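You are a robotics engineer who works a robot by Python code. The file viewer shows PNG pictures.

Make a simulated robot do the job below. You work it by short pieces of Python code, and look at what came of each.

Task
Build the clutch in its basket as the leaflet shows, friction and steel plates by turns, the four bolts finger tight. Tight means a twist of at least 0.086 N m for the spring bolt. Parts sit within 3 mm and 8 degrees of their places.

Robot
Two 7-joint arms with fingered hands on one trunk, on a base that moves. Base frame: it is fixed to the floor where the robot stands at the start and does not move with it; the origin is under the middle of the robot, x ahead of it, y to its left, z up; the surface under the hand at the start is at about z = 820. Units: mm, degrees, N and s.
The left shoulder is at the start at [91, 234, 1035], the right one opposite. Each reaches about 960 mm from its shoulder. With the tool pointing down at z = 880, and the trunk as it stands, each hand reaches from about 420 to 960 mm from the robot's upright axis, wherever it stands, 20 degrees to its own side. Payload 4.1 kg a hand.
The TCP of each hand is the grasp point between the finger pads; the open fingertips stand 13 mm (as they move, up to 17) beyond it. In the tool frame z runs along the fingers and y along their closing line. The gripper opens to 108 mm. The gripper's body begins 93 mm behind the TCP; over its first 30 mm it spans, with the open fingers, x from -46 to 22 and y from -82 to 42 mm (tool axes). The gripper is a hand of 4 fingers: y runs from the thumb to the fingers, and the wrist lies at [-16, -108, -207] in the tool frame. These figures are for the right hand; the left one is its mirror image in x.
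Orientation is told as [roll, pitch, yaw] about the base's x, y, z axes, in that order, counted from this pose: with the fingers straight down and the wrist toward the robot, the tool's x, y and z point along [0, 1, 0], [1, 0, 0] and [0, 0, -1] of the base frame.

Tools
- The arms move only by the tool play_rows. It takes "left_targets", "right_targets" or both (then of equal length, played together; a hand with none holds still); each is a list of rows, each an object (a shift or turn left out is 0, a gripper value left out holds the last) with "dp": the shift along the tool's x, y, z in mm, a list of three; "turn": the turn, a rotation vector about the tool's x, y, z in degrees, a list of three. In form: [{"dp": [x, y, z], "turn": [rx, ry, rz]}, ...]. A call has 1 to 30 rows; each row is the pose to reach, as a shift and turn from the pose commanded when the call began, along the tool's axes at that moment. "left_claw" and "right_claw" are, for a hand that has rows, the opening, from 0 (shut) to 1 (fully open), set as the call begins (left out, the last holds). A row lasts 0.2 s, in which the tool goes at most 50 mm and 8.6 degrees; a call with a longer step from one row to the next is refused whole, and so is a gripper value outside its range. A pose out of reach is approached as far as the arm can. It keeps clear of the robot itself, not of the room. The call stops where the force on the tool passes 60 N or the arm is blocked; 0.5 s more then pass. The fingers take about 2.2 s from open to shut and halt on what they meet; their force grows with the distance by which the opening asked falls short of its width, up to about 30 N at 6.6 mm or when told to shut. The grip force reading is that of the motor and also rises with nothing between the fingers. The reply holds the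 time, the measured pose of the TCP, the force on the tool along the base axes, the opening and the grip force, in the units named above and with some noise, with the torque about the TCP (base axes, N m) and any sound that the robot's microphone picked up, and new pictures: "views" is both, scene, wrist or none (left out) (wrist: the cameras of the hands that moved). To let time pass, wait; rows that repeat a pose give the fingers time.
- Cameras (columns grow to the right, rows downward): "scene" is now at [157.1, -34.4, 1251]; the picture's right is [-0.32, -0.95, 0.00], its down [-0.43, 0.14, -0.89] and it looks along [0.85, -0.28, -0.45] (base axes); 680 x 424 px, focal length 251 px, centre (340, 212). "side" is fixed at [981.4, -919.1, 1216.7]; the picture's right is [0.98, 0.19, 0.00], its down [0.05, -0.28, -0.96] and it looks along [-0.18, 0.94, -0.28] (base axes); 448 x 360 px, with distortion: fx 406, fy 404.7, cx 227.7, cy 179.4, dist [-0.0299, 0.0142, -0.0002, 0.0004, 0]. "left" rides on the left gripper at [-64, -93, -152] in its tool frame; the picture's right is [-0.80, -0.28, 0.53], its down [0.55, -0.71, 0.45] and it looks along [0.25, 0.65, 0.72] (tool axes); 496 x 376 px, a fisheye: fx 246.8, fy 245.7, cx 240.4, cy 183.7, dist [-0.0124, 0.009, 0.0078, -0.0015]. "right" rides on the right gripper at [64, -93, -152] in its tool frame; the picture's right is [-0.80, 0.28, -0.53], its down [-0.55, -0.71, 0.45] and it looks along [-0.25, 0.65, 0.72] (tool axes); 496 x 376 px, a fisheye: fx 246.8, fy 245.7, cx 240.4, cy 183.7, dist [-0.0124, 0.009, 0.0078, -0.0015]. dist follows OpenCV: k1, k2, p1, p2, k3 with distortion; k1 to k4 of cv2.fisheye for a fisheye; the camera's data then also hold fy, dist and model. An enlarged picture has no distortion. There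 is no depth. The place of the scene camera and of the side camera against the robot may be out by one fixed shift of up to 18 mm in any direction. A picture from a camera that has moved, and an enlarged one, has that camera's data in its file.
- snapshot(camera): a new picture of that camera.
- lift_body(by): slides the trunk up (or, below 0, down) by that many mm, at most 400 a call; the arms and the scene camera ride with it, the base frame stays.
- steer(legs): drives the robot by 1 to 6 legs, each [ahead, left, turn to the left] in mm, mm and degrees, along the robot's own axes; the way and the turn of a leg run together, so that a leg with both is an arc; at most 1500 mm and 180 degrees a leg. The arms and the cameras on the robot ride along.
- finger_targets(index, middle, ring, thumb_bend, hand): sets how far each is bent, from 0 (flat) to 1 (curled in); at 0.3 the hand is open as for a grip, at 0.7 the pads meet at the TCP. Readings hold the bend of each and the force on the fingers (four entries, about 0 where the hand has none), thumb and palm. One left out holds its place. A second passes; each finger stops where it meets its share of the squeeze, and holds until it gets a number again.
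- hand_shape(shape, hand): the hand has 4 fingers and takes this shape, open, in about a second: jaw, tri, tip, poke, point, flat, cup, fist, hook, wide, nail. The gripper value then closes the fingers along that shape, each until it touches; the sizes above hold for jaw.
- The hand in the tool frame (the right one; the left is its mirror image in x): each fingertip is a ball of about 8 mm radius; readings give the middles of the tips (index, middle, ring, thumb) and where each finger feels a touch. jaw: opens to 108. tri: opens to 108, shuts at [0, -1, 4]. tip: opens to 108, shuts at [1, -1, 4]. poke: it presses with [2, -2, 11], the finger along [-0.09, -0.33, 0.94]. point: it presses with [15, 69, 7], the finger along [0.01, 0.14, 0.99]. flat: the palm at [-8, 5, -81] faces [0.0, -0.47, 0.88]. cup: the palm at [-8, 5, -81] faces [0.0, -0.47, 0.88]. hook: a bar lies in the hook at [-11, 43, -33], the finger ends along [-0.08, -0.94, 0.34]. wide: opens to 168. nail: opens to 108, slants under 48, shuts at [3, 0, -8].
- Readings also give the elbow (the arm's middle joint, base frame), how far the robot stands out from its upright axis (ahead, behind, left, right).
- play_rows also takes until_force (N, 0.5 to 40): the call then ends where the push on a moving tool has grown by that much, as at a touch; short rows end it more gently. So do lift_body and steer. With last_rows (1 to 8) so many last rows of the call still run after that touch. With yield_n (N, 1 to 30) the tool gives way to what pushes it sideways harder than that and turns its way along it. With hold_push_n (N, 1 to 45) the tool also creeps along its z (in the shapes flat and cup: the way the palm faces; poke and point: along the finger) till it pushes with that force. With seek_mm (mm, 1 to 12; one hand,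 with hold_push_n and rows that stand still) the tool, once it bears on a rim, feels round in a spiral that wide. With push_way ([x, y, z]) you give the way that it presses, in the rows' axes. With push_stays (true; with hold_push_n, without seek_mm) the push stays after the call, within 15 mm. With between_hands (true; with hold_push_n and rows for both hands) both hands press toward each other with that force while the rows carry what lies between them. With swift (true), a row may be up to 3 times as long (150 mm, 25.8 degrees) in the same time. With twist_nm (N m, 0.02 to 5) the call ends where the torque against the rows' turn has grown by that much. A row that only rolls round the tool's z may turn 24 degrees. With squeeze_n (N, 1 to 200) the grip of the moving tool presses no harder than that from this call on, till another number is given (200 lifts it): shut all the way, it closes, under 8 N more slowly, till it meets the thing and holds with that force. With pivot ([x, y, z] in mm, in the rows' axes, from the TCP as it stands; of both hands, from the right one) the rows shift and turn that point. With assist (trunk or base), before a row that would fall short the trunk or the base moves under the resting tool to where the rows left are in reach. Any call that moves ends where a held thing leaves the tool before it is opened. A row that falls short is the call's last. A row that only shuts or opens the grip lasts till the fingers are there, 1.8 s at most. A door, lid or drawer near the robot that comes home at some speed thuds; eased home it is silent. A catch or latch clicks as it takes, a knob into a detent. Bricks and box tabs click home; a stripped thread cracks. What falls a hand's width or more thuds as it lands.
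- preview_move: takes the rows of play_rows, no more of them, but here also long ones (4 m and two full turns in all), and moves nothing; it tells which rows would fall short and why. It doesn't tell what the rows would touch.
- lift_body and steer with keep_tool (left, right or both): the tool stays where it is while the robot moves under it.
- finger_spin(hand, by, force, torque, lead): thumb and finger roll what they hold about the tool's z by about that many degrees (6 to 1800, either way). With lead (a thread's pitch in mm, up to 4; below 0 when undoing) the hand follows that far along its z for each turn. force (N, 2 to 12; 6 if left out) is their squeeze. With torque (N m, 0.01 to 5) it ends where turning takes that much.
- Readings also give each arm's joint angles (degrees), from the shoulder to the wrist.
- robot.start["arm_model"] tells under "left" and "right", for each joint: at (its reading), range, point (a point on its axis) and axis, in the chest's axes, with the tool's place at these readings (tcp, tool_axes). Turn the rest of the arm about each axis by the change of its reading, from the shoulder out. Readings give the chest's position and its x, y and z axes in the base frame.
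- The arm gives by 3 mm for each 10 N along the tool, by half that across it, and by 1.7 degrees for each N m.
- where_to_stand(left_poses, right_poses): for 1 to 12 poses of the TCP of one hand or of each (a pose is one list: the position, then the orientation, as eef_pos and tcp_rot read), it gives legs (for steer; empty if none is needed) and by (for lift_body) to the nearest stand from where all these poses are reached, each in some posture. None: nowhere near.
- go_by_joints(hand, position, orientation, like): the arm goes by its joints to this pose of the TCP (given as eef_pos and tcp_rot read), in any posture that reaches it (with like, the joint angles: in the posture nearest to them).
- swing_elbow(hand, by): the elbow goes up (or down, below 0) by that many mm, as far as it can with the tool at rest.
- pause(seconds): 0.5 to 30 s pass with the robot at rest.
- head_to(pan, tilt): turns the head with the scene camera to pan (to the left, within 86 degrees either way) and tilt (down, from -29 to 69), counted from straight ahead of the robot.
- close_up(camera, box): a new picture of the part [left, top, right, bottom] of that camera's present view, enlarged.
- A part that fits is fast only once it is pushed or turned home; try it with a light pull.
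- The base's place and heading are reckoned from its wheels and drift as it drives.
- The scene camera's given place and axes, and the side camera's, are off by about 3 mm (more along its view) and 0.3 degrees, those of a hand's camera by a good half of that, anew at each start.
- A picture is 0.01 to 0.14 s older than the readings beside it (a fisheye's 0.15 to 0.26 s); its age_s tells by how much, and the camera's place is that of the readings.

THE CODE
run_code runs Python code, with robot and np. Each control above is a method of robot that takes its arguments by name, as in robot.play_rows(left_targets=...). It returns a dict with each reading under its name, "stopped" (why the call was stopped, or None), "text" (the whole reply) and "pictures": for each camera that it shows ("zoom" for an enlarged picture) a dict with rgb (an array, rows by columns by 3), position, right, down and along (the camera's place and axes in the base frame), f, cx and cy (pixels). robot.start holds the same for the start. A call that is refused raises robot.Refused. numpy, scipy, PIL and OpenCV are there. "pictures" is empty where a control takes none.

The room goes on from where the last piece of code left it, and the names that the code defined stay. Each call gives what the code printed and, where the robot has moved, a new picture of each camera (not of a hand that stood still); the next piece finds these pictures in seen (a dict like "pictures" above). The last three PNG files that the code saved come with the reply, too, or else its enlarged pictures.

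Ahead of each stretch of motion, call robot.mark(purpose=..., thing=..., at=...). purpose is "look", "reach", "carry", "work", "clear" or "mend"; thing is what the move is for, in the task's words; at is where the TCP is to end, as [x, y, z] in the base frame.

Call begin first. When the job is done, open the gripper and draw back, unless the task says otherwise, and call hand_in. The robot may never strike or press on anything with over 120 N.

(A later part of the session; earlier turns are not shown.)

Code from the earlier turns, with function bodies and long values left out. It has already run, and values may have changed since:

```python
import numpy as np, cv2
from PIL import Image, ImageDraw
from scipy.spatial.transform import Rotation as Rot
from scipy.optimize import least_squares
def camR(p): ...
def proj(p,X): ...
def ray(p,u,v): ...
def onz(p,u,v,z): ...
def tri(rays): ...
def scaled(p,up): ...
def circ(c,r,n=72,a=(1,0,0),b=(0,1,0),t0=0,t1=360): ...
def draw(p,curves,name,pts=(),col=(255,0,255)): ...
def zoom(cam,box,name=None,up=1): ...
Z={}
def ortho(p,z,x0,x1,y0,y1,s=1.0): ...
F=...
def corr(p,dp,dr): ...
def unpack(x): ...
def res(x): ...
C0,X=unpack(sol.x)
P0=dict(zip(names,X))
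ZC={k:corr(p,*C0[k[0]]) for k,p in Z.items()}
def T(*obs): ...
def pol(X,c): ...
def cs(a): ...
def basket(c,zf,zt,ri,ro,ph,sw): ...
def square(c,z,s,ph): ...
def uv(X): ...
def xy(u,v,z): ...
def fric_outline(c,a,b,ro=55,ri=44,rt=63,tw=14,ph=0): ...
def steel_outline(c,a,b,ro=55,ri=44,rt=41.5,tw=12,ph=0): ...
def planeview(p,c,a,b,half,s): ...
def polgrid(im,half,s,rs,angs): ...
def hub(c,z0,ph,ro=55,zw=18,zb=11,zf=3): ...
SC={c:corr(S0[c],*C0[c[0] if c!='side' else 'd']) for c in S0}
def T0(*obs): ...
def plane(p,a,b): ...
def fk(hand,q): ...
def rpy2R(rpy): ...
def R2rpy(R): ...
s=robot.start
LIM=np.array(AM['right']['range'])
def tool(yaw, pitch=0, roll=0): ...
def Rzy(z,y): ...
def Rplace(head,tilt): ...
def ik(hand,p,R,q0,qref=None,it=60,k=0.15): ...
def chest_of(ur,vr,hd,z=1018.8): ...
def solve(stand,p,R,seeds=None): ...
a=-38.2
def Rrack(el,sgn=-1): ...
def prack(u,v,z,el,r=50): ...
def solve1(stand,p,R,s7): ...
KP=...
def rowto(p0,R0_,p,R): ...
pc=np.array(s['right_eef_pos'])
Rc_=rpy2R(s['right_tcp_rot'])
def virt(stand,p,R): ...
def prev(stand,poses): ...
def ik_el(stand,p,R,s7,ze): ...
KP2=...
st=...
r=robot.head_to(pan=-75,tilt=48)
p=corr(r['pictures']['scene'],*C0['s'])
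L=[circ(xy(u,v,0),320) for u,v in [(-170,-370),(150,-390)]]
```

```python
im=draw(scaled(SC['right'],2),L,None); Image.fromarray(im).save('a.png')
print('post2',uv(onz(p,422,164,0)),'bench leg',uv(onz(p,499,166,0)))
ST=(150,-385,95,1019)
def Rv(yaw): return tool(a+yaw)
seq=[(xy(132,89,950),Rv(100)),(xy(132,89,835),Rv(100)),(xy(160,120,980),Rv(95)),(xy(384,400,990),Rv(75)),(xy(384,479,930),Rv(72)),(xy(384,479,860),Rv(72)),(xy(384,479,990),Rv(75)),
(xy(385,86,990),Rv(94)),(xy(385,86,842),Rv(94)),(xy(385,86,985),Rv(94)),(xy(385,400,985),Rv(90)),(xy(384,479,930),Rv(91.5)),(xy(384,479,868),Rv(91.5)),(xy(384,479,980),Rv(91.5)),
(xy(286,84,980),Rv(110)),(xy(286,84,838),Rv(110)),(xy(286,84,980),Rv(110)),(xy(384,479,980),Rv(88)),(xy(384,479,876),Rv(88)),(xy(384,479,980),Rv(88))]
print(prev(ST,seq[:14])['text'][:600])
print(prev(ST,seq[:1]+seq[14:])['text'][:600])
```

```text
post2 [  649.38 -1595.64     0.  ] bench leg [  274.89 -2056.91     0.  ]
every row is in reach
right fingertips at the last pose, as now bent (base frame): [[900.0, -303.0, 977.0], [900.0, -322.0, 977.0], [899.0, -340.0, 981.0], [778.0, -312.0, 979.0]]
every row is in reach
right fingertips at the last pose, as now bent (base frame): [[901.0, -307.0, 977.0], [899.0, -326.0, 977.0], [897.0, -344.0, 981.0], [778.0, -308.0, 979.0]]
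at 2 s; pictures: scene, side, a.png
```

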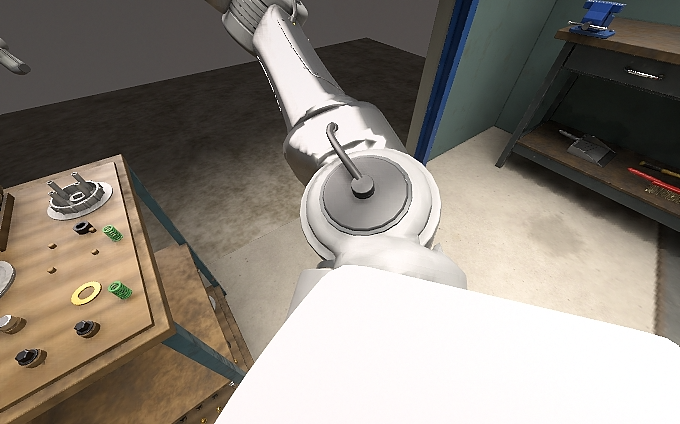

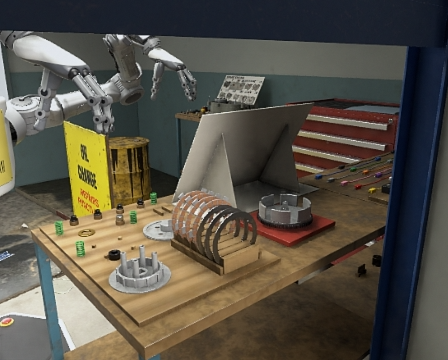

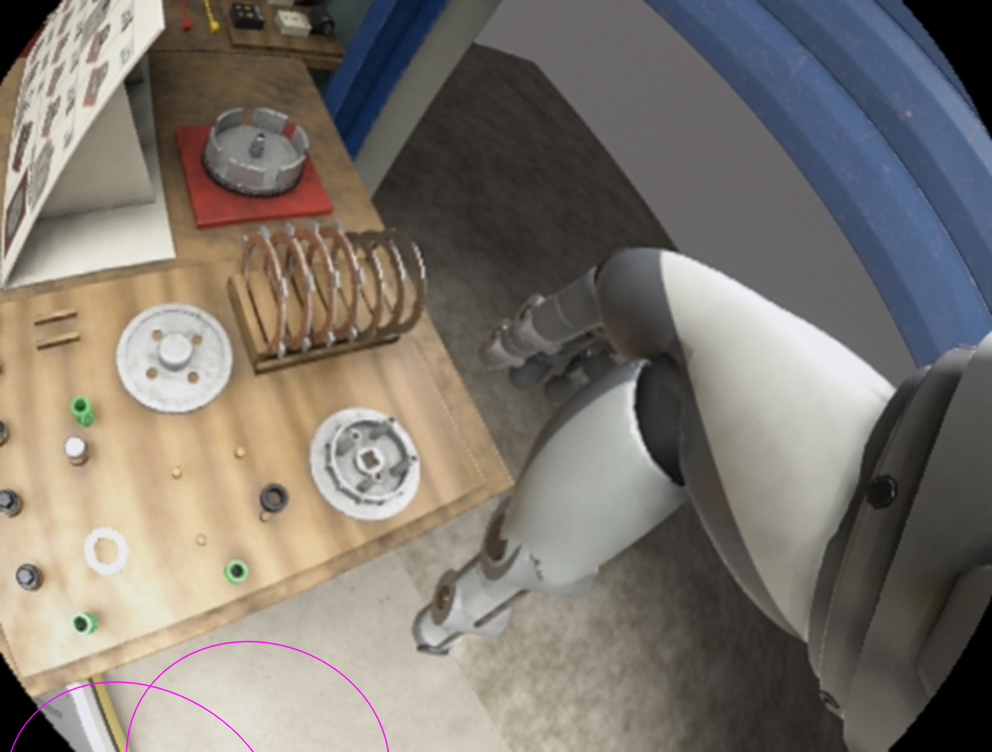

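```python
def rad_at(key,X,pts): return [round(float(np.linalg.norm((onz(ZC[key],u,w,X[2])-X)[:2])),2) for u,w in pts]
print('washer out',rad_at('s_near2',P0['washer'],[(623,378),(833,378),(728,294)]),'in',rad_at('s_near2',P0['washer'],[(668,378),(788,378),(728,425)]))
print('sleeve out',rad_at('s_hub',P0['sleeve'],[(541,478),(641,478)]),'in',rad_at('s_hub',P0['sleeve'],[(559,476),(622,476)]))
print('spring out',rad_at('s_near2',P0['sprN'],[(879,524),(984,524)]),'in',rad_at('s_near2',P0['sprN'],[(895,524),(966,524)]))
print('push',rad_at('s_near',P0['push'],[(997,297),(1093,291)]))
for k,key,pts in [('b1','s_near',[(381,405),(415,416),(409,445),(371,461),(336,449),(345,421)]),('b2','s_near',[(671,499),(705,512),(700,543),(663,558),(630,544),(636,514)]),('b3','s_near',[(983,598),(1017,614),(1018,648),(981,666),(945,649),(947,615)]),('b4','s_near2',[(583,592),(621,605),(627,641),(592,663),(552,650),(547,612)])]:
    print(k,[np.round(pol(onz(ZC[key],u,w,P0[k][2]),P0[k])[:2]+[0,38.2],1).tolist() for u,w in pts])
Z['s_pp']=None
mot = r'''
from scipy.spatial.transform import Slerp
from scipy.interpolate import PchipInterpolator
class St: pass
G=St(); G.r=None; G.cmd=None
def meas(r=None):
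    r=r or G.r
    return np.array(r['right_eef_pos'],float), rpy2R(r['right_tcp_rot'])
def upd(r,show=True):
    G.r=r
    if show: rep(r)
    return r
def rep(r):
    p,R=meas(r)
    print('t',r['t'],'stop',r['stopped'],'| uv',uv(p),'rpy',np.array(r['right_tcp_rot'])+[0,0,38.2],'F',r['right_contact_force'],'M',r['right_moment'],'w',r['right_grip_width'],'ff',r['right_finger forces'])
    print('   tips',r['right_fingertips'],'q',r['right_joint angles'],'elb',uv(r['right_elbow']).round(),'chest z',r['chest position'][2])
    std=('t','left_','right_eef','right_tcp','right_contact','right_moment','right_grip','right_finger','right_shape','right_bend','right_joint','right_elbow','trunk tr','robot x','stands','chest','head pan')
    ex=[l for l in r['text'].split('\n') if not (l.startswith(std[1:]) or l.startswith('t:'))]
    if ex: print('   >>',' | '.join(ex))
def densify(way,blend=40,n=60):
    # way: list of (p,R); rounded corners; returns dense lists
    P=np.array([w[0] for w in way],float); Rs=Rot.from_matrix(np.array([w[1] for w in way]))
    k=len(way)-1
    seg=np.array([max(np.linalg.norm(P[i+1]-P[i]),np.degrees((Rs[i].inv()*Rs[i+1]).magnitude())*5.5,1e-3) for i in range(k)])
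    s=np.r_[0,np.cumsum(seg)]; sl=Slerp(s,Rs)
    t=np.linspace(0,s[-1],int(max(n,s[-1]/2)))
    Pd=np.stack([np.interp(t,s,P[:,j]) for j in range(3)],1); Q=sl(np.clip(t,0,s[-1])).as_quat()
    for i in range(1,len(Q)):
        if Q[i]@Q[i-1]<0: Q[i]*=-1
    dt=t[1]-t[0]; w=int(blend/dt); X=np.hstack([Pd,Q]); Y=X.copy()
    if k>1 and w>0:
        for i in range(len(t)):
            h=min(w,i//2,(len(t)-1-i)//2); Y[i]=X[i-h:i+h+1].mean(0)
    return Y[:,:3],Rot.from_quat(Y[:,3:])
def timed(Pd,Rd,v=42,w=7.5,v0=14,v1=8,acc=14):
    d=np.maximum(np.linalg.norm(np.diff(Pd,axis=0),axis=1),np.degrees((Rd[:-1].inv()*Rd[1:]).magnitude())*v/w)
    s=np.r_[0,np.cumsum(d+1e-9)]; Lt=s[-1]
    ss=np.linspace(0,Lt,400); vel=np.minimum(v,np.minimum(np.sqrt(v0**2+2*acc*ss),np.sqrt(v1**2+2*acc*(Lt-ss))))
    T=np.r_[0,np.cumsum(np.diff(ss)/((vel[1:]+vel[:-1])/2))]
    N=max(1,int(np.ceil(T[-1]))); sk=np.interp(np.arange(1,N+1)*T[-1]/N,T,ss)
    sl=Slerp(s,Rd)
    return [(np.array([np.interp(x,s,Pd[:,j]) for j in range(3)]),sl(min(x,s[-1])).as_matrix()) for x in sk]
def plan(way,start=None,blend=40,**k):
    st=start or G.cmd
    return timed(*densify([st]+list(way),blend),**k)
def play(poses,show=True,**kw):
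    r=None
    for i in range(0,len(poses),30):
        ch=poses[i:i+30]; p0,R0_=G.cmd
        r=robot.play_rows(right_targets=[rowto(p0,R0_,p,R) for p,R in ch],**kw); G.r=r
        special=any(k in kw for k in ('hold_push_n','yield_n','seek_mm'))
        pm,Rm=meas(r)
        off=np.linalg.norm(pm-ch[-1][0])
        if r['stopped'] or special or off>6:
            G.cmd=(pm,Rm)
            if r['stopped'] or (off>6 and not special): print('!! off',round(off,1)); break
        else: G.cmd=(np.array(ch[-1][0]),np.array(ch[-1][1]))
    if show: rep(r)
    return r
def check(poses):
    p0,R0_=G.cmd; k=max(1,int(np.ceil(len(poses)/30))); sub=poses[::-1][::k][::-1]
    t=robot.preview_move(right_targets=[rowto(p0,R0_,p,R) for p,R in sub])['text']
    ok=t.startswith('every row is in reach')
    if not ok: print(t)
    return ok
def go(way,blend=40,v=42,w=7.5,v0=14,v1=8,acc=14,chk=True,**kw):
    poses=plan(way,blend=blend,v=v,w=w,v0=v0,v1=v1,acc=acc)
    if chk and not check(poses): raise RuntimeError('not in reach')
    return play(poses,**kw)
def mark(purpose,thing,p): robot.mark(purpose=purpose,thing=thing,at=[round(float(x),1) for x in p])
'''
open('mot.py','w').write(mot); exec(mot)
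G.r=r; G.cmd=meas(r)
tgt=virt(ST,xy(132,89,960),Rv(100)); print(tgt[0],R2rpy(tgt[1]),len(plan([tgt])),check(plan([tgt])))
# legs
def leg(A,B):
    th=np.radians(B[2]-A[2]); d=np.array(B[:2],float)-A[:2]; h=np.radians(A[2])+th/2
    k=(th/2)/np.sin(th/2) if abs(th)>1e-6 else 1
    return [float(k*(d@[np.cos(h),np.sin(h)])),float(k*(d@[-np.sin(h),np.cos(h)])),float(B[2]-A[2])]
A=tuple(uv([0.1,0.9,0])[:2])+(38.1,); M=(-170,-375,64); print(A,leg(A,M),leg(M,ST[:3]))
```

```text
washer out [18.85, 19.02, 19.31] in [10.73, 10.91, 10.34]
sleeve out [12.06, 11.83] in [7.7, 7.35]
spring out [8.35, 8.49] in [5.79, 5.6]
push [8.84, 8.93]
b1 [[6.4, 32.7], [6.6, -35.9], [7.1, -93.0], [6.3, 209.8], [6.9, 141.1], [7.0, 88.0]]
b2 [[6.1, 28.7], [6.4, -39.3], [6.9, -96.6], [6.2, 206.9], [6.4, 140.6], [6.8, 84.4]]
b3 [[6.7, 26.1], [6.4, -36.6], [7.0, -95.1], [6.4, 208.1], [6.2, 140.0], [7.0, 81.1]]
b4 [[6.4, 28.8], [6.5, -32.2], [6.7, -91.0], [6.3, 208.7], [6.6, 146.1], [7.1, 86.8]]
[473.77 -23.38 959.8 ] [0. 0. 5.] 10 True
(np.float64(-362.1050698279525), np.float64(-105.65386128719408), 38.1) [-89.46356289146496, -321.4513226520421, 25.9] [49.079271318342876, -320.35717321778947, 31.0]
at 2 s; pictures: scene, side
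```

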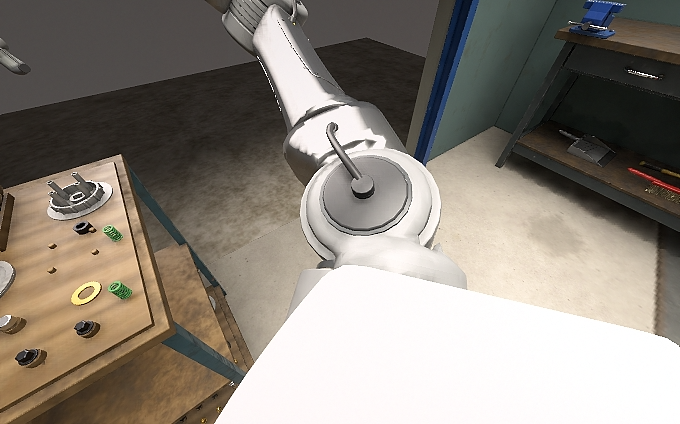

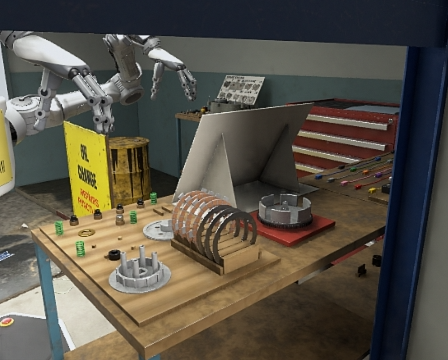

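```python
mark('reach','thrust washer',tgt[0])
r=upd(robot.hand_shape(shape='nail',hand='right'))
r=go([tgt],right_claw=47/108)
r=robot.head_to(pan=-8,tilt=36)
print(r['right_bend'],r['right_fingertips'],r['right_elbow'])
```

```text
t 2.6 stop None | uv [ 293.95   29.75 1102.4 ] rpy [ 0.1  0.1 38.2] F [1.1, 0.6, -0.3] M [0.0, 0.01, -0.01] w 103.7 ff [0.0, 0.1, 0.0, 0.0, 0.1, 0.0]
   tips [[0.9, 57.2, 5.1], [-10.3, -2.8, -46.6], [-27.1, -7.9, -55.9], [-7.3, -60.5, 1.7]] q [82.1, 73.6, -33.9, 93.4, -100.7, 99.8, -144.9] elb [ 219. -326. 1122.] chest z 1018.8
t 5.8 stop None | uv [ 23.67 166.23 960.2 ] rpy [-0.3 -0.1 43.2] F [0.0, 0.5, 0.1] M [-0.05, -0.04, 0.0] w 47.3 ff [0.1, 0.1, 0.0, 0.0, 0.0, 0.0]
   tips [[0.2, 30.9, -6.8], [-9.7, -3.2, -51.3], [-27.7, -8.7, -59.8], [-1.9, -31.7, -9.0]] q [97.0, 46.7, -58.2, 121.5, -105.0, 99.5, -92.5] elb [ 209. -131. 1145.] chest z 1018.5
   >> right joints allow a turn about the tool's z of: [310.0, -60.0]
[0.59, 0.93, 0.95, 0.29] [[0.2, 30.9, -6.8], [-9.7, -3.2, -51.3], [-27.7, -8.7, -59.8], [-1.9, -31.7, -9.0]] [435.4, -373.7, 1147.4]
at 8 s; pictures: scene, right, side
```

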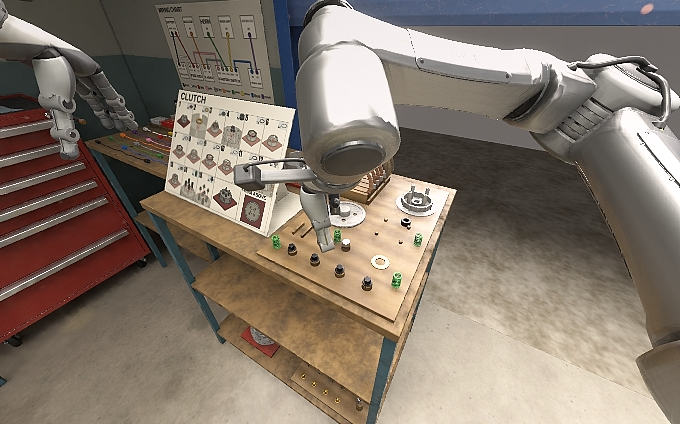

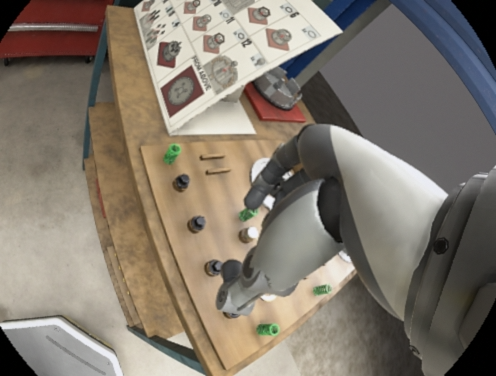

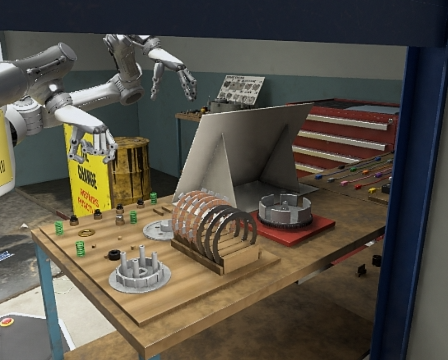

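```python
mark('reach','thrust washer',xy(132,89,960))
r=robot.steer(legs=[leg(A,M),leg(M,ST[:3])]); upd(r); G.cmd=meas(r)
print(r['robot x, y, heading'],uv(r['robot x, y, heading'][:2]+[0]))
```

```text
t 11.9 stop None | uv [127.94  91.77 960.7 ] rpy [ -0.3   0.  101.2] F [0.4, -0.6, 0.1] M [-0.01, 0.02, -0.01] w 47.3 ff [0.0, 0.0, 0.0, 0.0, 0.0, 0.0]
   tips [[0.2, 30.9, -6.8], [-9.7, -3.2, -51.3], [-27.7, -8.7, -59.8], [-1.9, -31.7, -9.0]] q [96.9, 46.7, -58.2, 121.5, -105.0, 99.5, -92.5] elb [ 479.   91. 1147.] chest z 1018.4
[232.1, -535.9, 57.8] [ 152.18 -384.03    0.  ]
at 12 s; pictures: scene, right, left, side
```

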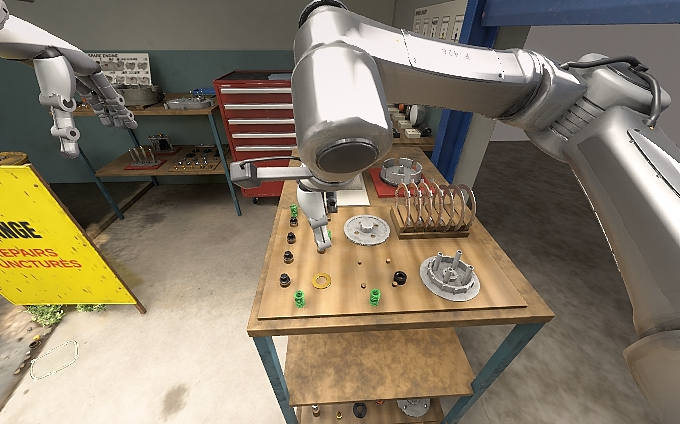

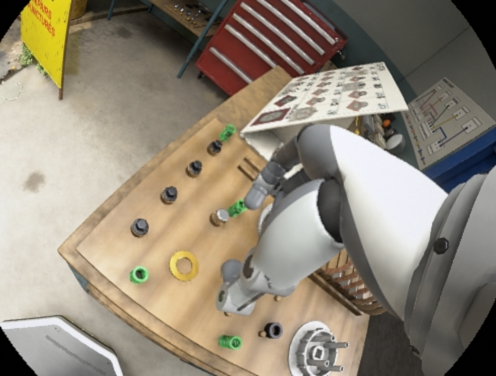

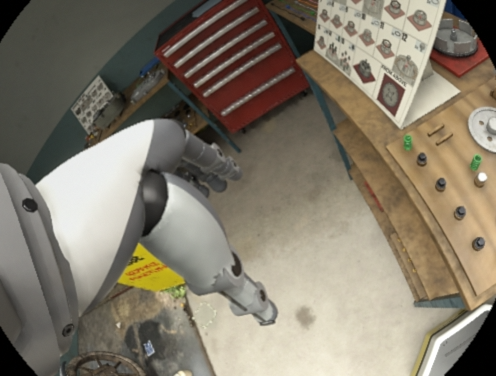

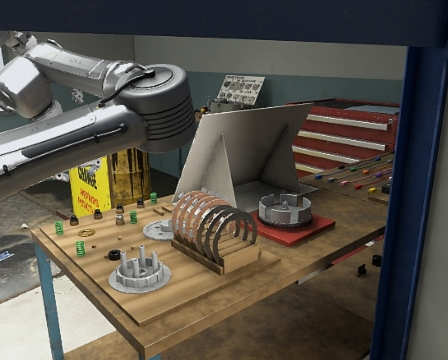

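```python
def rawcam(cam):
    return robot.snapshot(camera=cam)['pictures'][cam]
def zoomat(cam,X,half,up=2,base=None,cor=None):
    # enlarged picture centred on the 3D point X, half = half width in mm
    b=base or rawcam(cam); bb=cor(b) if cor else b
    c=proj(bb,X)[0]; d=np.linalg.norm(np.array(X)-bb['position'])
    h,w=b['rgb'].shape[:2]
    R=camR(bb); e=np.abs(proj(bb,[np.array(X)+half*R[0],np.array(X)+half*R[1]])-c).max()
    hx=e; hy=e*(h/w if cam!='right' and cam!='left' else 1)
    box=[max(0,c[0]-hx),max(0,c[1]-hy),min(w,c[0]+hx),min(h,c[1]+hy)]
    z=zoom(cam,box,None,up)
    return cor(z) if cor else z
def mapcurves():
    L=[]
    for k,X in P0.items():
        r_={'post':5,'shaf':6.7,'slee':12,'sprL':8.4,'sprM':8.4,'sprN':8.4,'sprF':8.4,'push':9,'wash':19,'peg1':4,'peg2':4,'peg3':4}.get(k[:4],6.5 if k[0]=='b' else 1)
        L.append(circ(X,r_,36))
    return L
Rz=lambda d: Rot.from_euler('z',d,degrees=True).as_matrix()
csc=lambda p: corr(p,Rz(57.8)@C0['s'][0],Rz(57.8)@C0['s'][1])
N={}
N['r1']=zoom('right',[120,170,260,310],None,2.2)
N['r2']=zoom('right',[205,300,365,376],None,2.2)
N['s1']=zoom('scene',[270,195,490,325],None,2)
N['s2']=zoom('scene',[365,150,485,240],None,2)
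N['l1']=zoom('left',[395,115,496,260],None,2.2)
draw(N['r1'],mapcurves(),'a.png'); draw(csc(N['s1']),mapcurves(),'b.png'); draw(csc(N['s2']),mapcurves(),'c.png');
```

```text
at 12 s; pictures: a.png, b.png, c.png
```

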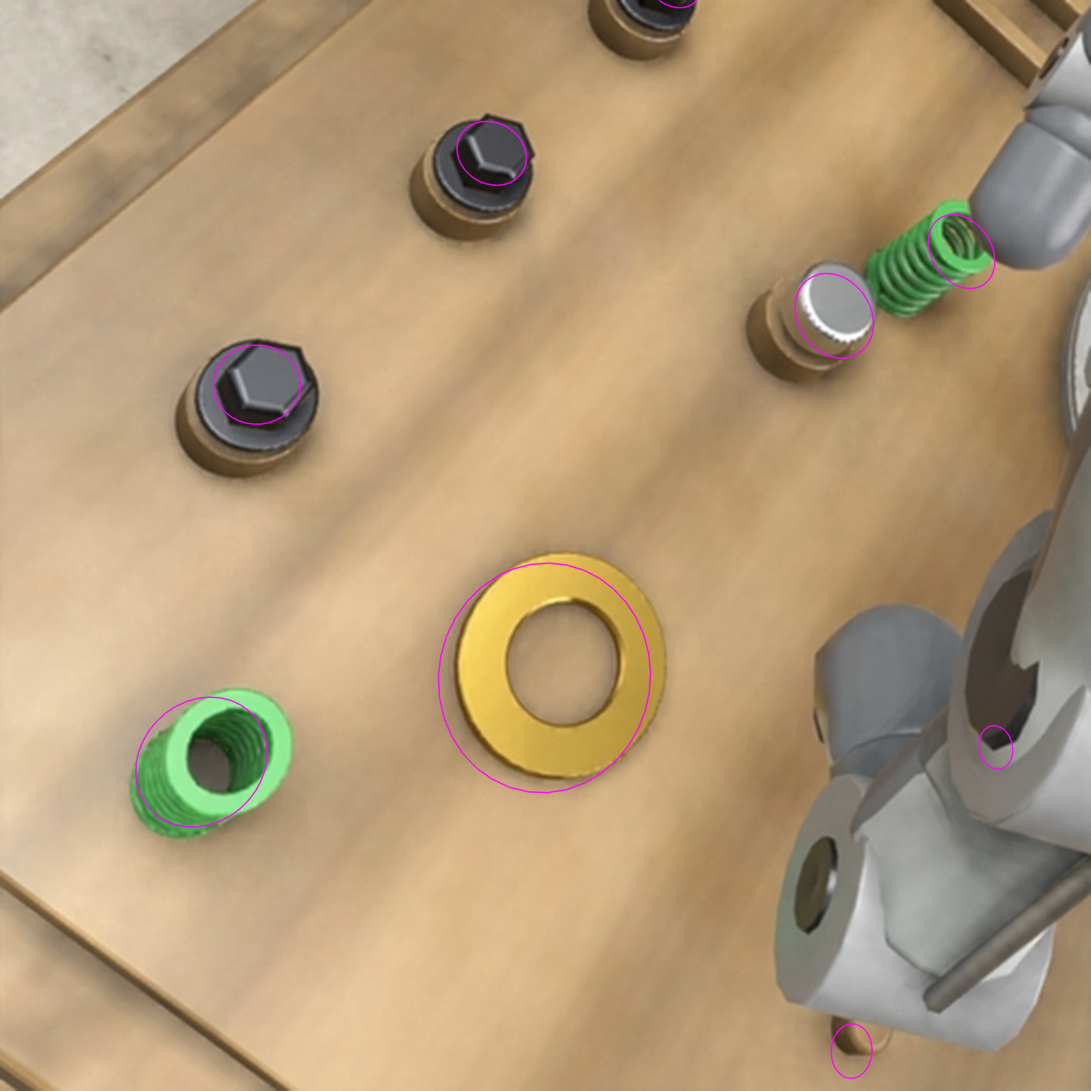

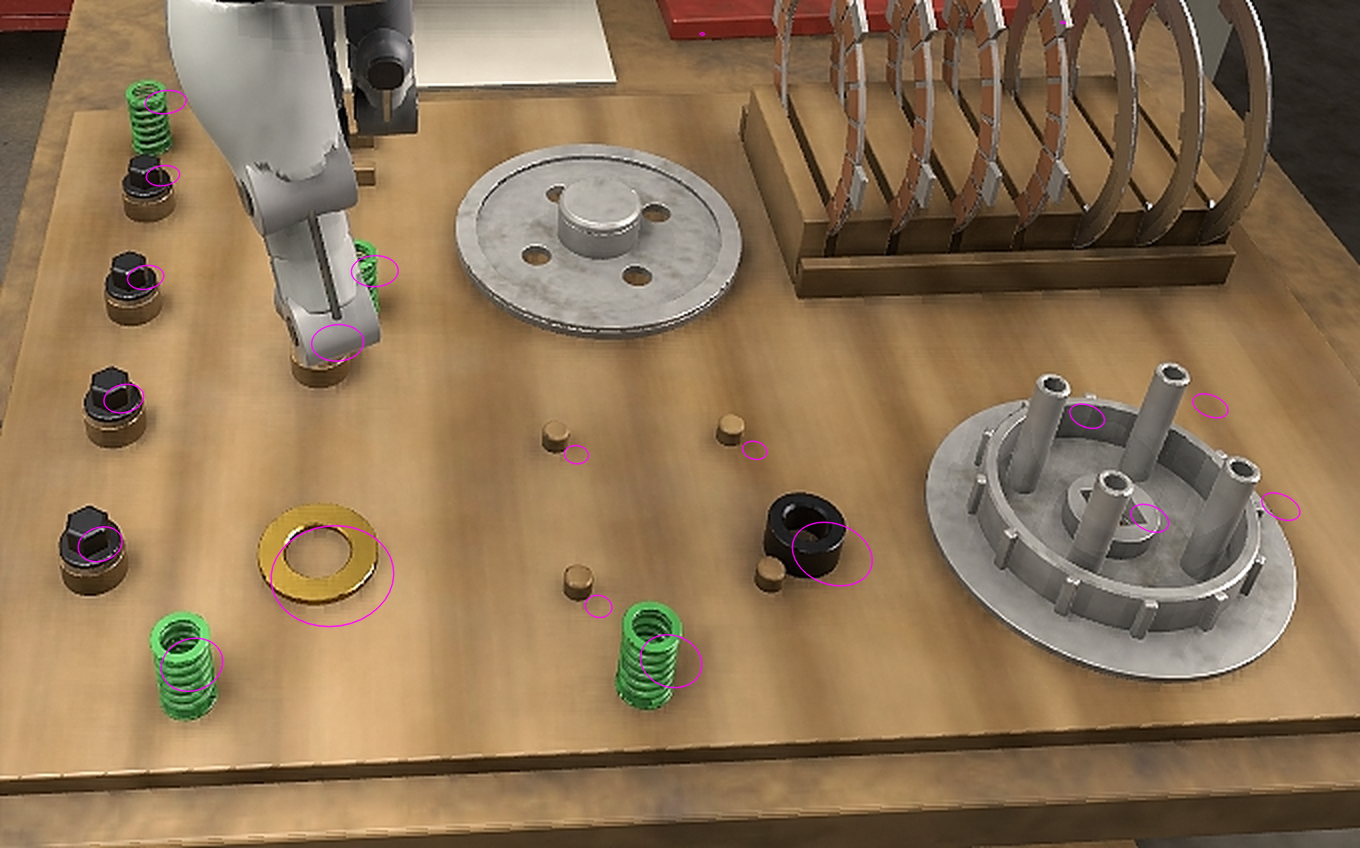

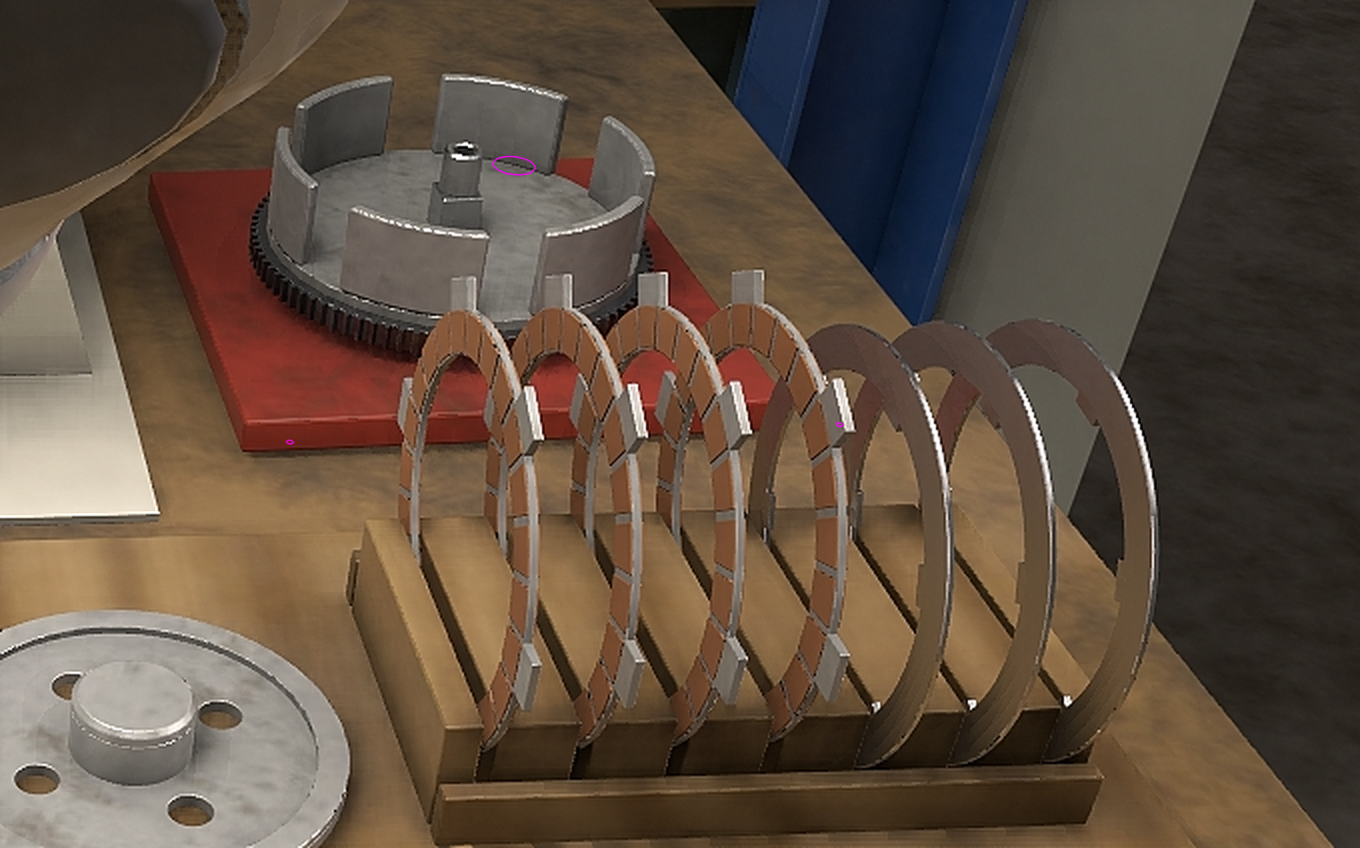

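```python
Image.fromarray(N['r2']['rgb']).save('a.png'); Image.fromarray(N['l1']['rgb']).save('b.png')
N['l2']=zoom('left',[415,5,496,90],'c.png',2.2)
POSE1={'r':meas(robot.start),'l':(np.array(s['left_eef_pos']),rpy2R(s['left_tcp_rot']))}
POSE2={'r':meas(G.r),'l':(np.array(G.r['left_eef_pos']),rpy2R(G.r['left_tcp_rot']))}
```

```text
at 12 s; pictures: a.png, b.png, c.png
```

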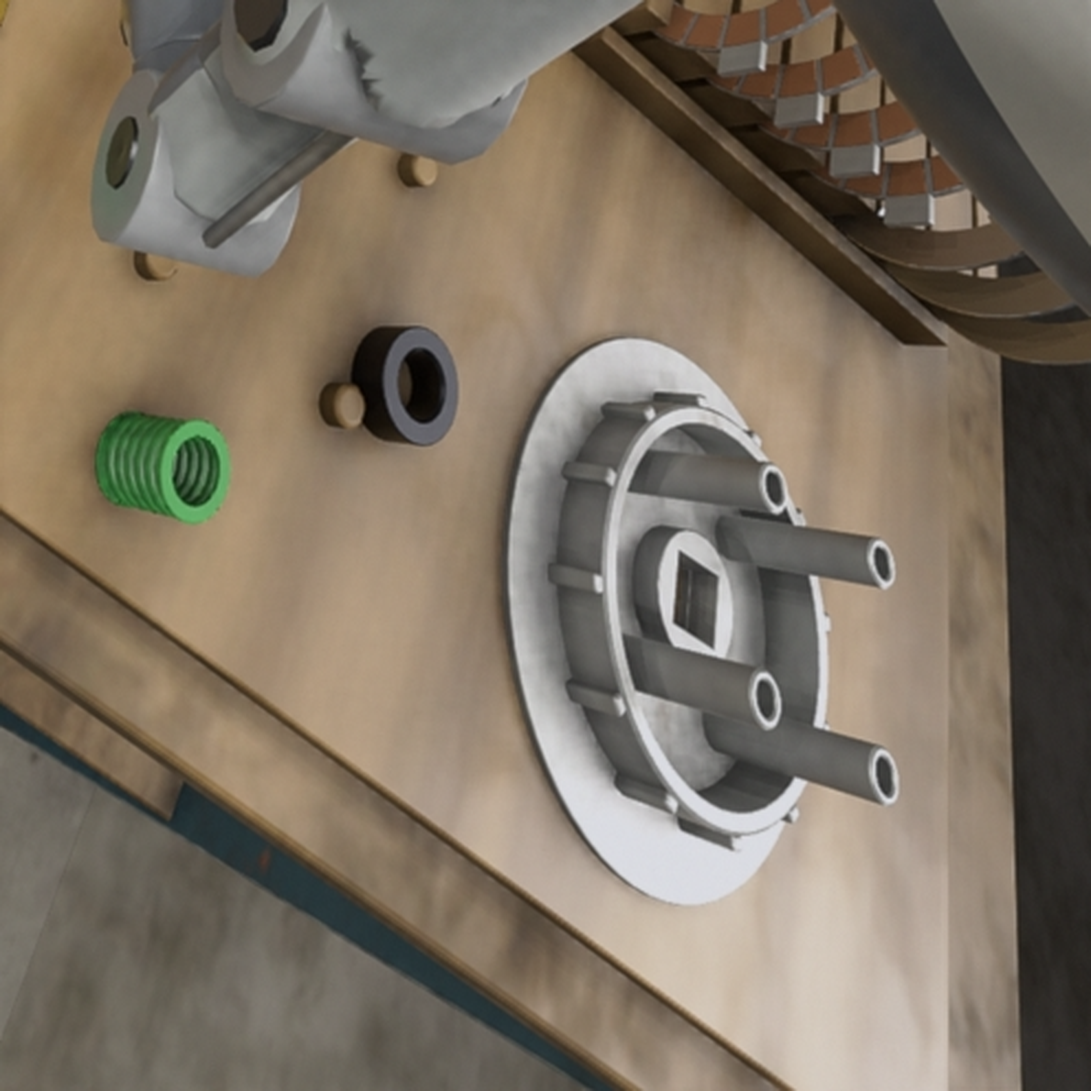

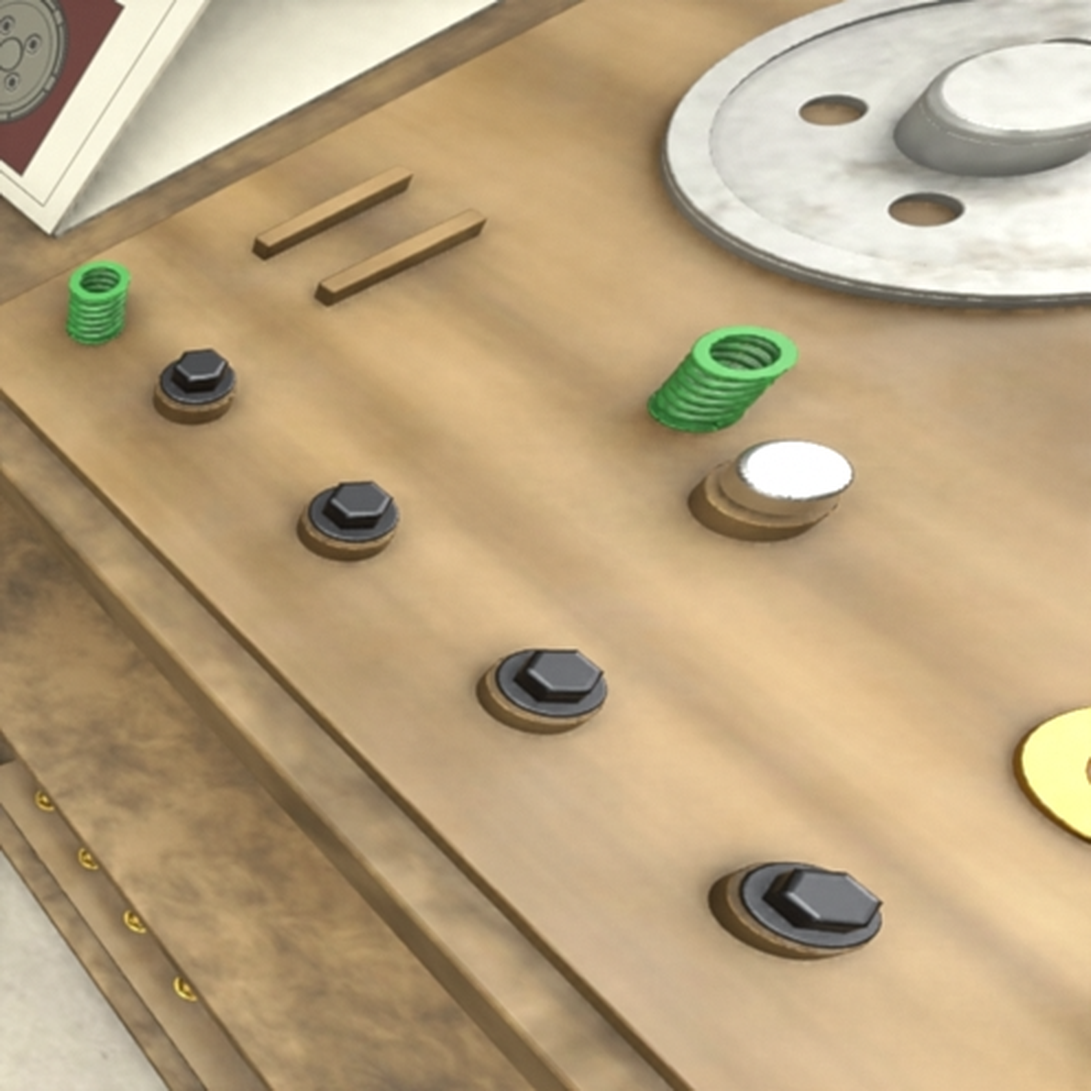

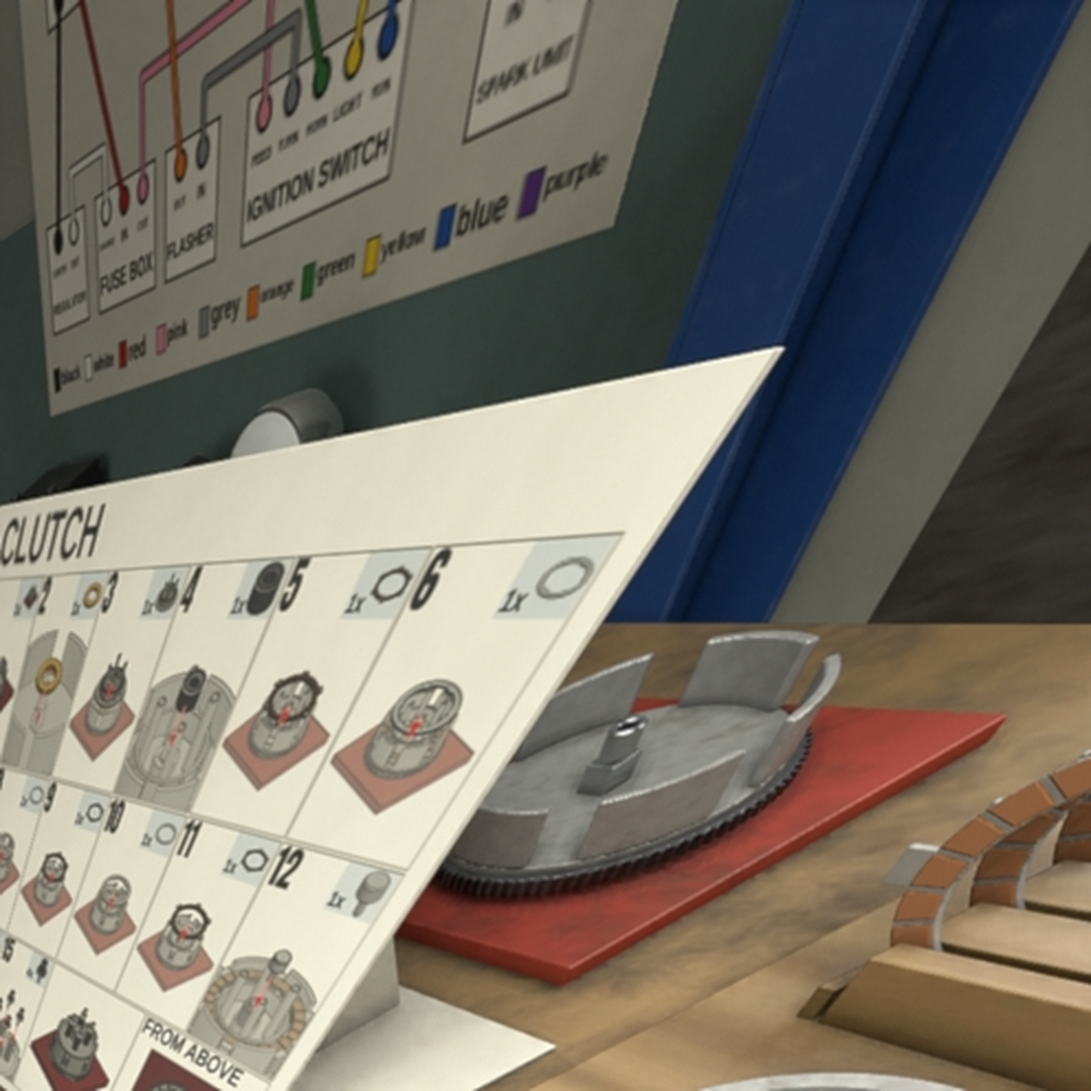

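```python
F2={k:list(v) for k,v in F.items()}
add={'postA':[('s1',1052,385),('r2',774,487)],'postB':[('s1',1172,374),('r2',881,562)],'postC':[('s1',1241,470),('r2',884,774)],'postD':[('s1',1115,484),('r2',765,699)],
'shaft':[('s2',464,149),('l2',630,723)],'redNR':[('s2',246,424),('l2',570,968)],'redFR':[('l2',1005,717)],
'sleeve':[('s1',806,520),('r2',421,386)],'sprL':[('s1',146,92),('l1',99,278)],'sprM':[('r1',958,236),('l1',745,353)],
'sprN':[('s1',180,635),('r1',229,753)],'sprF':[('s1',651,625),('r2',196,472)],'push':[('r1',837,302),('l1',796,470)],
'b1':[('s1',145,163),('l1',203,363)],'b2':[('s1',128,263),('l1',362,499)],'b3':[('s1',110,379),('r1',498,144),('l1',566,673)],'b4':[('s1',89,520),('r1',272,378),('l1',833,898)],
'washer':[('s1',318,551),('r1',563,663)],'peg1':[('s1',731,424),('r2',422,169)],'peg2':[('s1',555,431)],'peg3':[('s1',578,576)]}
for k,v in add.items(): F2[k]+=v
F2['ppA']=[('l_a',367,219),('l1',833,110)]   # pressure plate holes
F2['ppB']=[('l_a',566,231),('l1',926,209),('s1',537,256),('s2',37,779),('s_near',1008,26)]
F2['ppC']=[('l_a',617,121),('s1',637,276),('s2',191,811)]
F2['ppD']=[('s1',656,213),('s2',220,714),('l_a',419,118)]
names=list(F2); ALL={**Z,**N}
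piv=xy(200,100,0)
def drift(p,d):
    q=corr(p,np.zeros(3),[0,0,d[2]]); q['position']=Rz(d[2])@(p['position']-piv)+piv+[d[0],d[1],0]; return q
def mount(p,m,pose):
    return corr(p,pose[1]@m[:3],pose[1]@m[3:])
def unpack(x): return dict(dr=x[0:3],r=x[3:9],l=x[9:15],s1=x[15:21],d=x[21:27],s2=x[27:33],r1=x[33:39],r2=x[39:45]),x[45:].reshape(-1,3)
def camfix(k,C):
    p=ALL[k]; c=k[0]
    if k in Z:
        if c in 'rl': p=mount(p,C[c]+(C['r1'] if c=='r' else 0),POSE1[c])
        elif c=='s': p=corr(p,C['s1'][:3],C['s1'][3:])
        else: p=corr(p,C['d'][:3],C['d'][3:])
        return drift(p,C['dr'])
    if c in 'rl': return mount(p,C[c]+(C['r2'] if c=='r' else 0),POSE2[c])
    return corr(p,C['s2'][:3],C['s2'][3:])
used=sorted({o[0] for v in F2.values() for o in v})
def res(x):
    C,X=unpack(x); ZZ={k:camfix(k,C) for k in used}; r=[]
    for k,P in zip(names,X):
        for a_,u,w in F2[k]: r+=list(proj(ZZ[a_],P)[0]-[u,w])
    for c,sg in (('r',(1.3,.15)),('l',(1.3,.15)),('s1',(10,.3)),('d',(10,.3)),('s2',(10,.3)),('r1',(.4,.07)),('r2',(.4,.07))):
        r+=list(C[c][:3]/sg[0])+list(C[c][3:]/sg[1])
    return np.array(r)
X0=np.array([P0[k] if k in P0 else tri([ray(ZC.get(a_,ALL[a_]),u,w) for a_,u,w in F2[k]])[0] for k in names])
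x0=np.zeros(45); x0[15:18]=C0['s'][0]; x0[21:24]=C0['d'][0]; x0[2]=1.2
sol=least_squares(res,np.r_[x0,X0.ravel()],loss='soft_l1',max_nfev=40)
C2,X=unpack(sol.x); print(C2,np.sqrt(np.mean(sol.fun**2)))
W=dict(zip(names,X)); CC={k:camfix(k,C2) for k in ALL if ALL[k] is not None}
for k in names: print(k,W[k],[np.round(proj(CC[a_],W[k])[0]-[u,w],1).tolist() for a_,u,w in F2[k]])
```

```text
{'dr': array([4.23, 0.58, 1.18]), 'r': array([ 2.78, -1.66, -0.62,  0.05, -0.15,  0.29]), 'l': array([ 0.23, -1.47, -0.25,  0.36, -0.19,  0.31]), 's1': array([ 5.33, -0.19, -2.99, -0.1 ,  0.14, -0.27]), 'd': array([ 0.08, -4.96, -4.65, -0.17,  0.26, -0.15]), 's2': array([ 2.77, -4.9 , -3.13, -0.13, -0.07, -0.23]), 'r1': array([ 0.39,  0.25, -0.05,  0.03,  0.02, -0.02]), 'r2': array([-0.19, -0.46, -0.  , -0.02, -0.05,  0.06])} 0.7880534395259309
postA [ 702.53 -279.27  879.53] [[0.0, -0.6], [0.3, 0.1], [-0.3, -0.1], [0.7, 0.3], [0.7, -0.1], [-0.7, -0.0]]
postB [ 735.67 -300.75  879.42] [[0.3, -0.1], [-0.2, 0.4], [-0.3, -0.7], [0.1, -0.1], [-0.2, -0.3], [-0.2, 0.5]]
postC [ 714.36 -333.86  879.47] [[0.3, -0.2], [0.8, -0.4], [0.4, 0.4], [-0.1, 1.3], [-0.7, -0.9], [-0.4, 0.7]]
postD [ 681.27 -312.53  879.55] [[0.3, 0.2], [0.0, 0.6], [0.4, 0.6], [-0.8, -1.7], [0.5, -0.5]]
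shaft [945.35   5.62 882.46] [[0.2, -0.5], [-0.0, 0.1], [-0.6, -0.5], [0.6, 1.7], [-0.0, 0.2]]
redNR [825.3  -13.51 833.87] [[-0.4, -0.0], [-0.4, 1.3], [0.9, -0.4], [-0.0, -0.6]]
redFR [ 965.46 -114.72  833.56] [[-0.4, 0.6], [0.2, -0.4], [0.0, 1.4], [0.1, -0.8]]
sleeve [ 628.28 -248.38  844.  ] [[0.9, 0.2], [-0.2, -2.6], [0.8, -0.3], [-0.9, 0.4], [-0.0, 1.5], [0.3, -0.2]]
sprL [585.74  66.87 858.59] [[0.1, -0.5], [0.6, 0.4], [0.1, 0.7], [-0.0, -1.1], [0.1, 1.5]]
sprM [588.62 -70.9  858.71] [[0.0, 1.1], [-0.7, 0.9], [0.0, 0.4], [-1.7, -2.3], [4.1, -0.2], [0.6, -0.4]]
sprN [ 451.36 -167.65  859.28] [[-0.4, -0.8], [0.9, 0.4], [-1.3, 2.2], [0.8, 0.5], [-0.4, 0.1]]
sprF [ 554.32 -250.08  858.9 ] [[-0.8, -0.8], [-0.5, -0.2], [1.3, -0.3], [0.3, 0.7], [-0.9, -0.2]]
push [560.51 -86.4  852.27] [[-0.1, 0.6], [0.8, 1.8], [0.6, 0.4], [-0.7, -1.4], [1.3, -0.4], [0.4, -0.0]]
b1 [562.11  30.88 853.63] [[0.2, 0.1], [-0.7, -0.3], [-0.6, -3.4], [-0.4, -0.1], [-0.3, 1.2]]
b2 [526.   -16.36 853.47] [[-0.4, 0.3], [-0.3, -0.2], [0.2, -0.4], [1.0, 0.0], [0.7, -0.7], [-0.5, 0.6]]
b3 [489.58 -63.74 853.71] [[0.6, -0.5], [0.0, -1.3], [0.0, -1.7], [-0.8, 0.8], [-0.5, 1.2], [-1.7, -0.6]]
b4 [ 453.88 -111.33  853.69] [[-0.2, 0.1], [1.8, -1.9], [-0.1, -0.8], [-0.8, 1.1], [-0.3, 0.7], [0.3, -0.3]]
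washer [ 509.54 -152.02  833.95] [[0.2, 0.0], [-0.8, 0.8], [0.5, -0.1], [-0.3, -1.0], [0.1, -0.3]]
peg1 [ 646.93 -202.43  836.92] [[0.0, -0.2], [-0.7, 0.9], [-0.1, -0.7], [0.1, -0.1], [-0.6, 0.6], [1.2, -0.6]]
peg2 [ 599.4  -166.17  837.13] [[-0.4, 0.8], [-0.3, 0.1], [0.3, -1.0], [0.3, -0.7], [0.4, -0.4]]
peg3 [ 563.39 -213.7   837.01] [[-0.2, 0.8], [-0.1, -1.1], [0.9, -0.5], [0.6, 0.3]]
ppA [692.3  -73.5  833.98] [[-0.0, 0.1], [-0.0, -0.1]]
ppB [658.59 -94.5  834.64] [[-0.1, 0.0], [-0.3, 0.2], [-0.5, -0.9], [0.3, 0.1], [0.9, -0.1]]
ppC [ 679.84 -127.93  834.46] [[0.1, 0.3], [0.3, -0.1], [-0.0, -0.1]]
ppD [ 712.99 -106.65  834.61] [[0.0, -0.2], [-0.5, 0.7], [-0.3, -0.9]]
at 12 s; pictures: none, as the robot has not moved
```

```python
MR=C2['r'].copy()
def sphere(p,c,r,n=48):
    d=np.array(c)-p['position']; D=np.linalg.norm(d); d/=D
    a_=np.cross(d,[0.3,0.2,1]); a_/=np.linalg.norm(a_); b_=np.cross(d,a_)
    return circ(np.array(c)-d*r*r/D,r*np.sqrt(1-r*r/D/D),n,a_,b_)
def tipsW(r=None):
    r=r or G.r; p,R=meas(r); return [p+R@np.array(t) for t in r['right_fingertips']]
cR=lambda p: mount(p,MR,meas())
cS=lambda p: corr(p,C2['s2'][:3],C2['s2'][3:])
cD=lambda p: drift(corr(p,C2['d'][:3],C2['d'][3:]),C2['dr'])
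cL=lambda p: mount(p,C2['l'],POSE2['l'])
COR={'right':cR,'scene':cS,'side':cD,'left':cL}
def look(cam,X,half,up=2): return zoomat(cam,X,half,up,cor=COR[cam])
z=zoom('right',[205,150,305,320],None,2.2)
tp=tipsW(); zc=cR(z)
draw(zc,[sphere(zc,tp[i],8) for i in (0,3)]+[(c,(0,255,255)) for c in [(zc['position']+ (sphere(z,tp[i],8)-z['position'])@camR(z).T@camR(zc)) for i in (0,3)]],'a.png')
ims=[]
for cam in ('side','left'):
    z=look(cam,meas()[0]+[0,0,25],70,1.8); ims.append(draw(z,[sphere(z,tp[i],8) for i in (0,3)],cam[0]+'.png'))
```

```text
at 12 s; pictures: a.png, s.png, l.png
```

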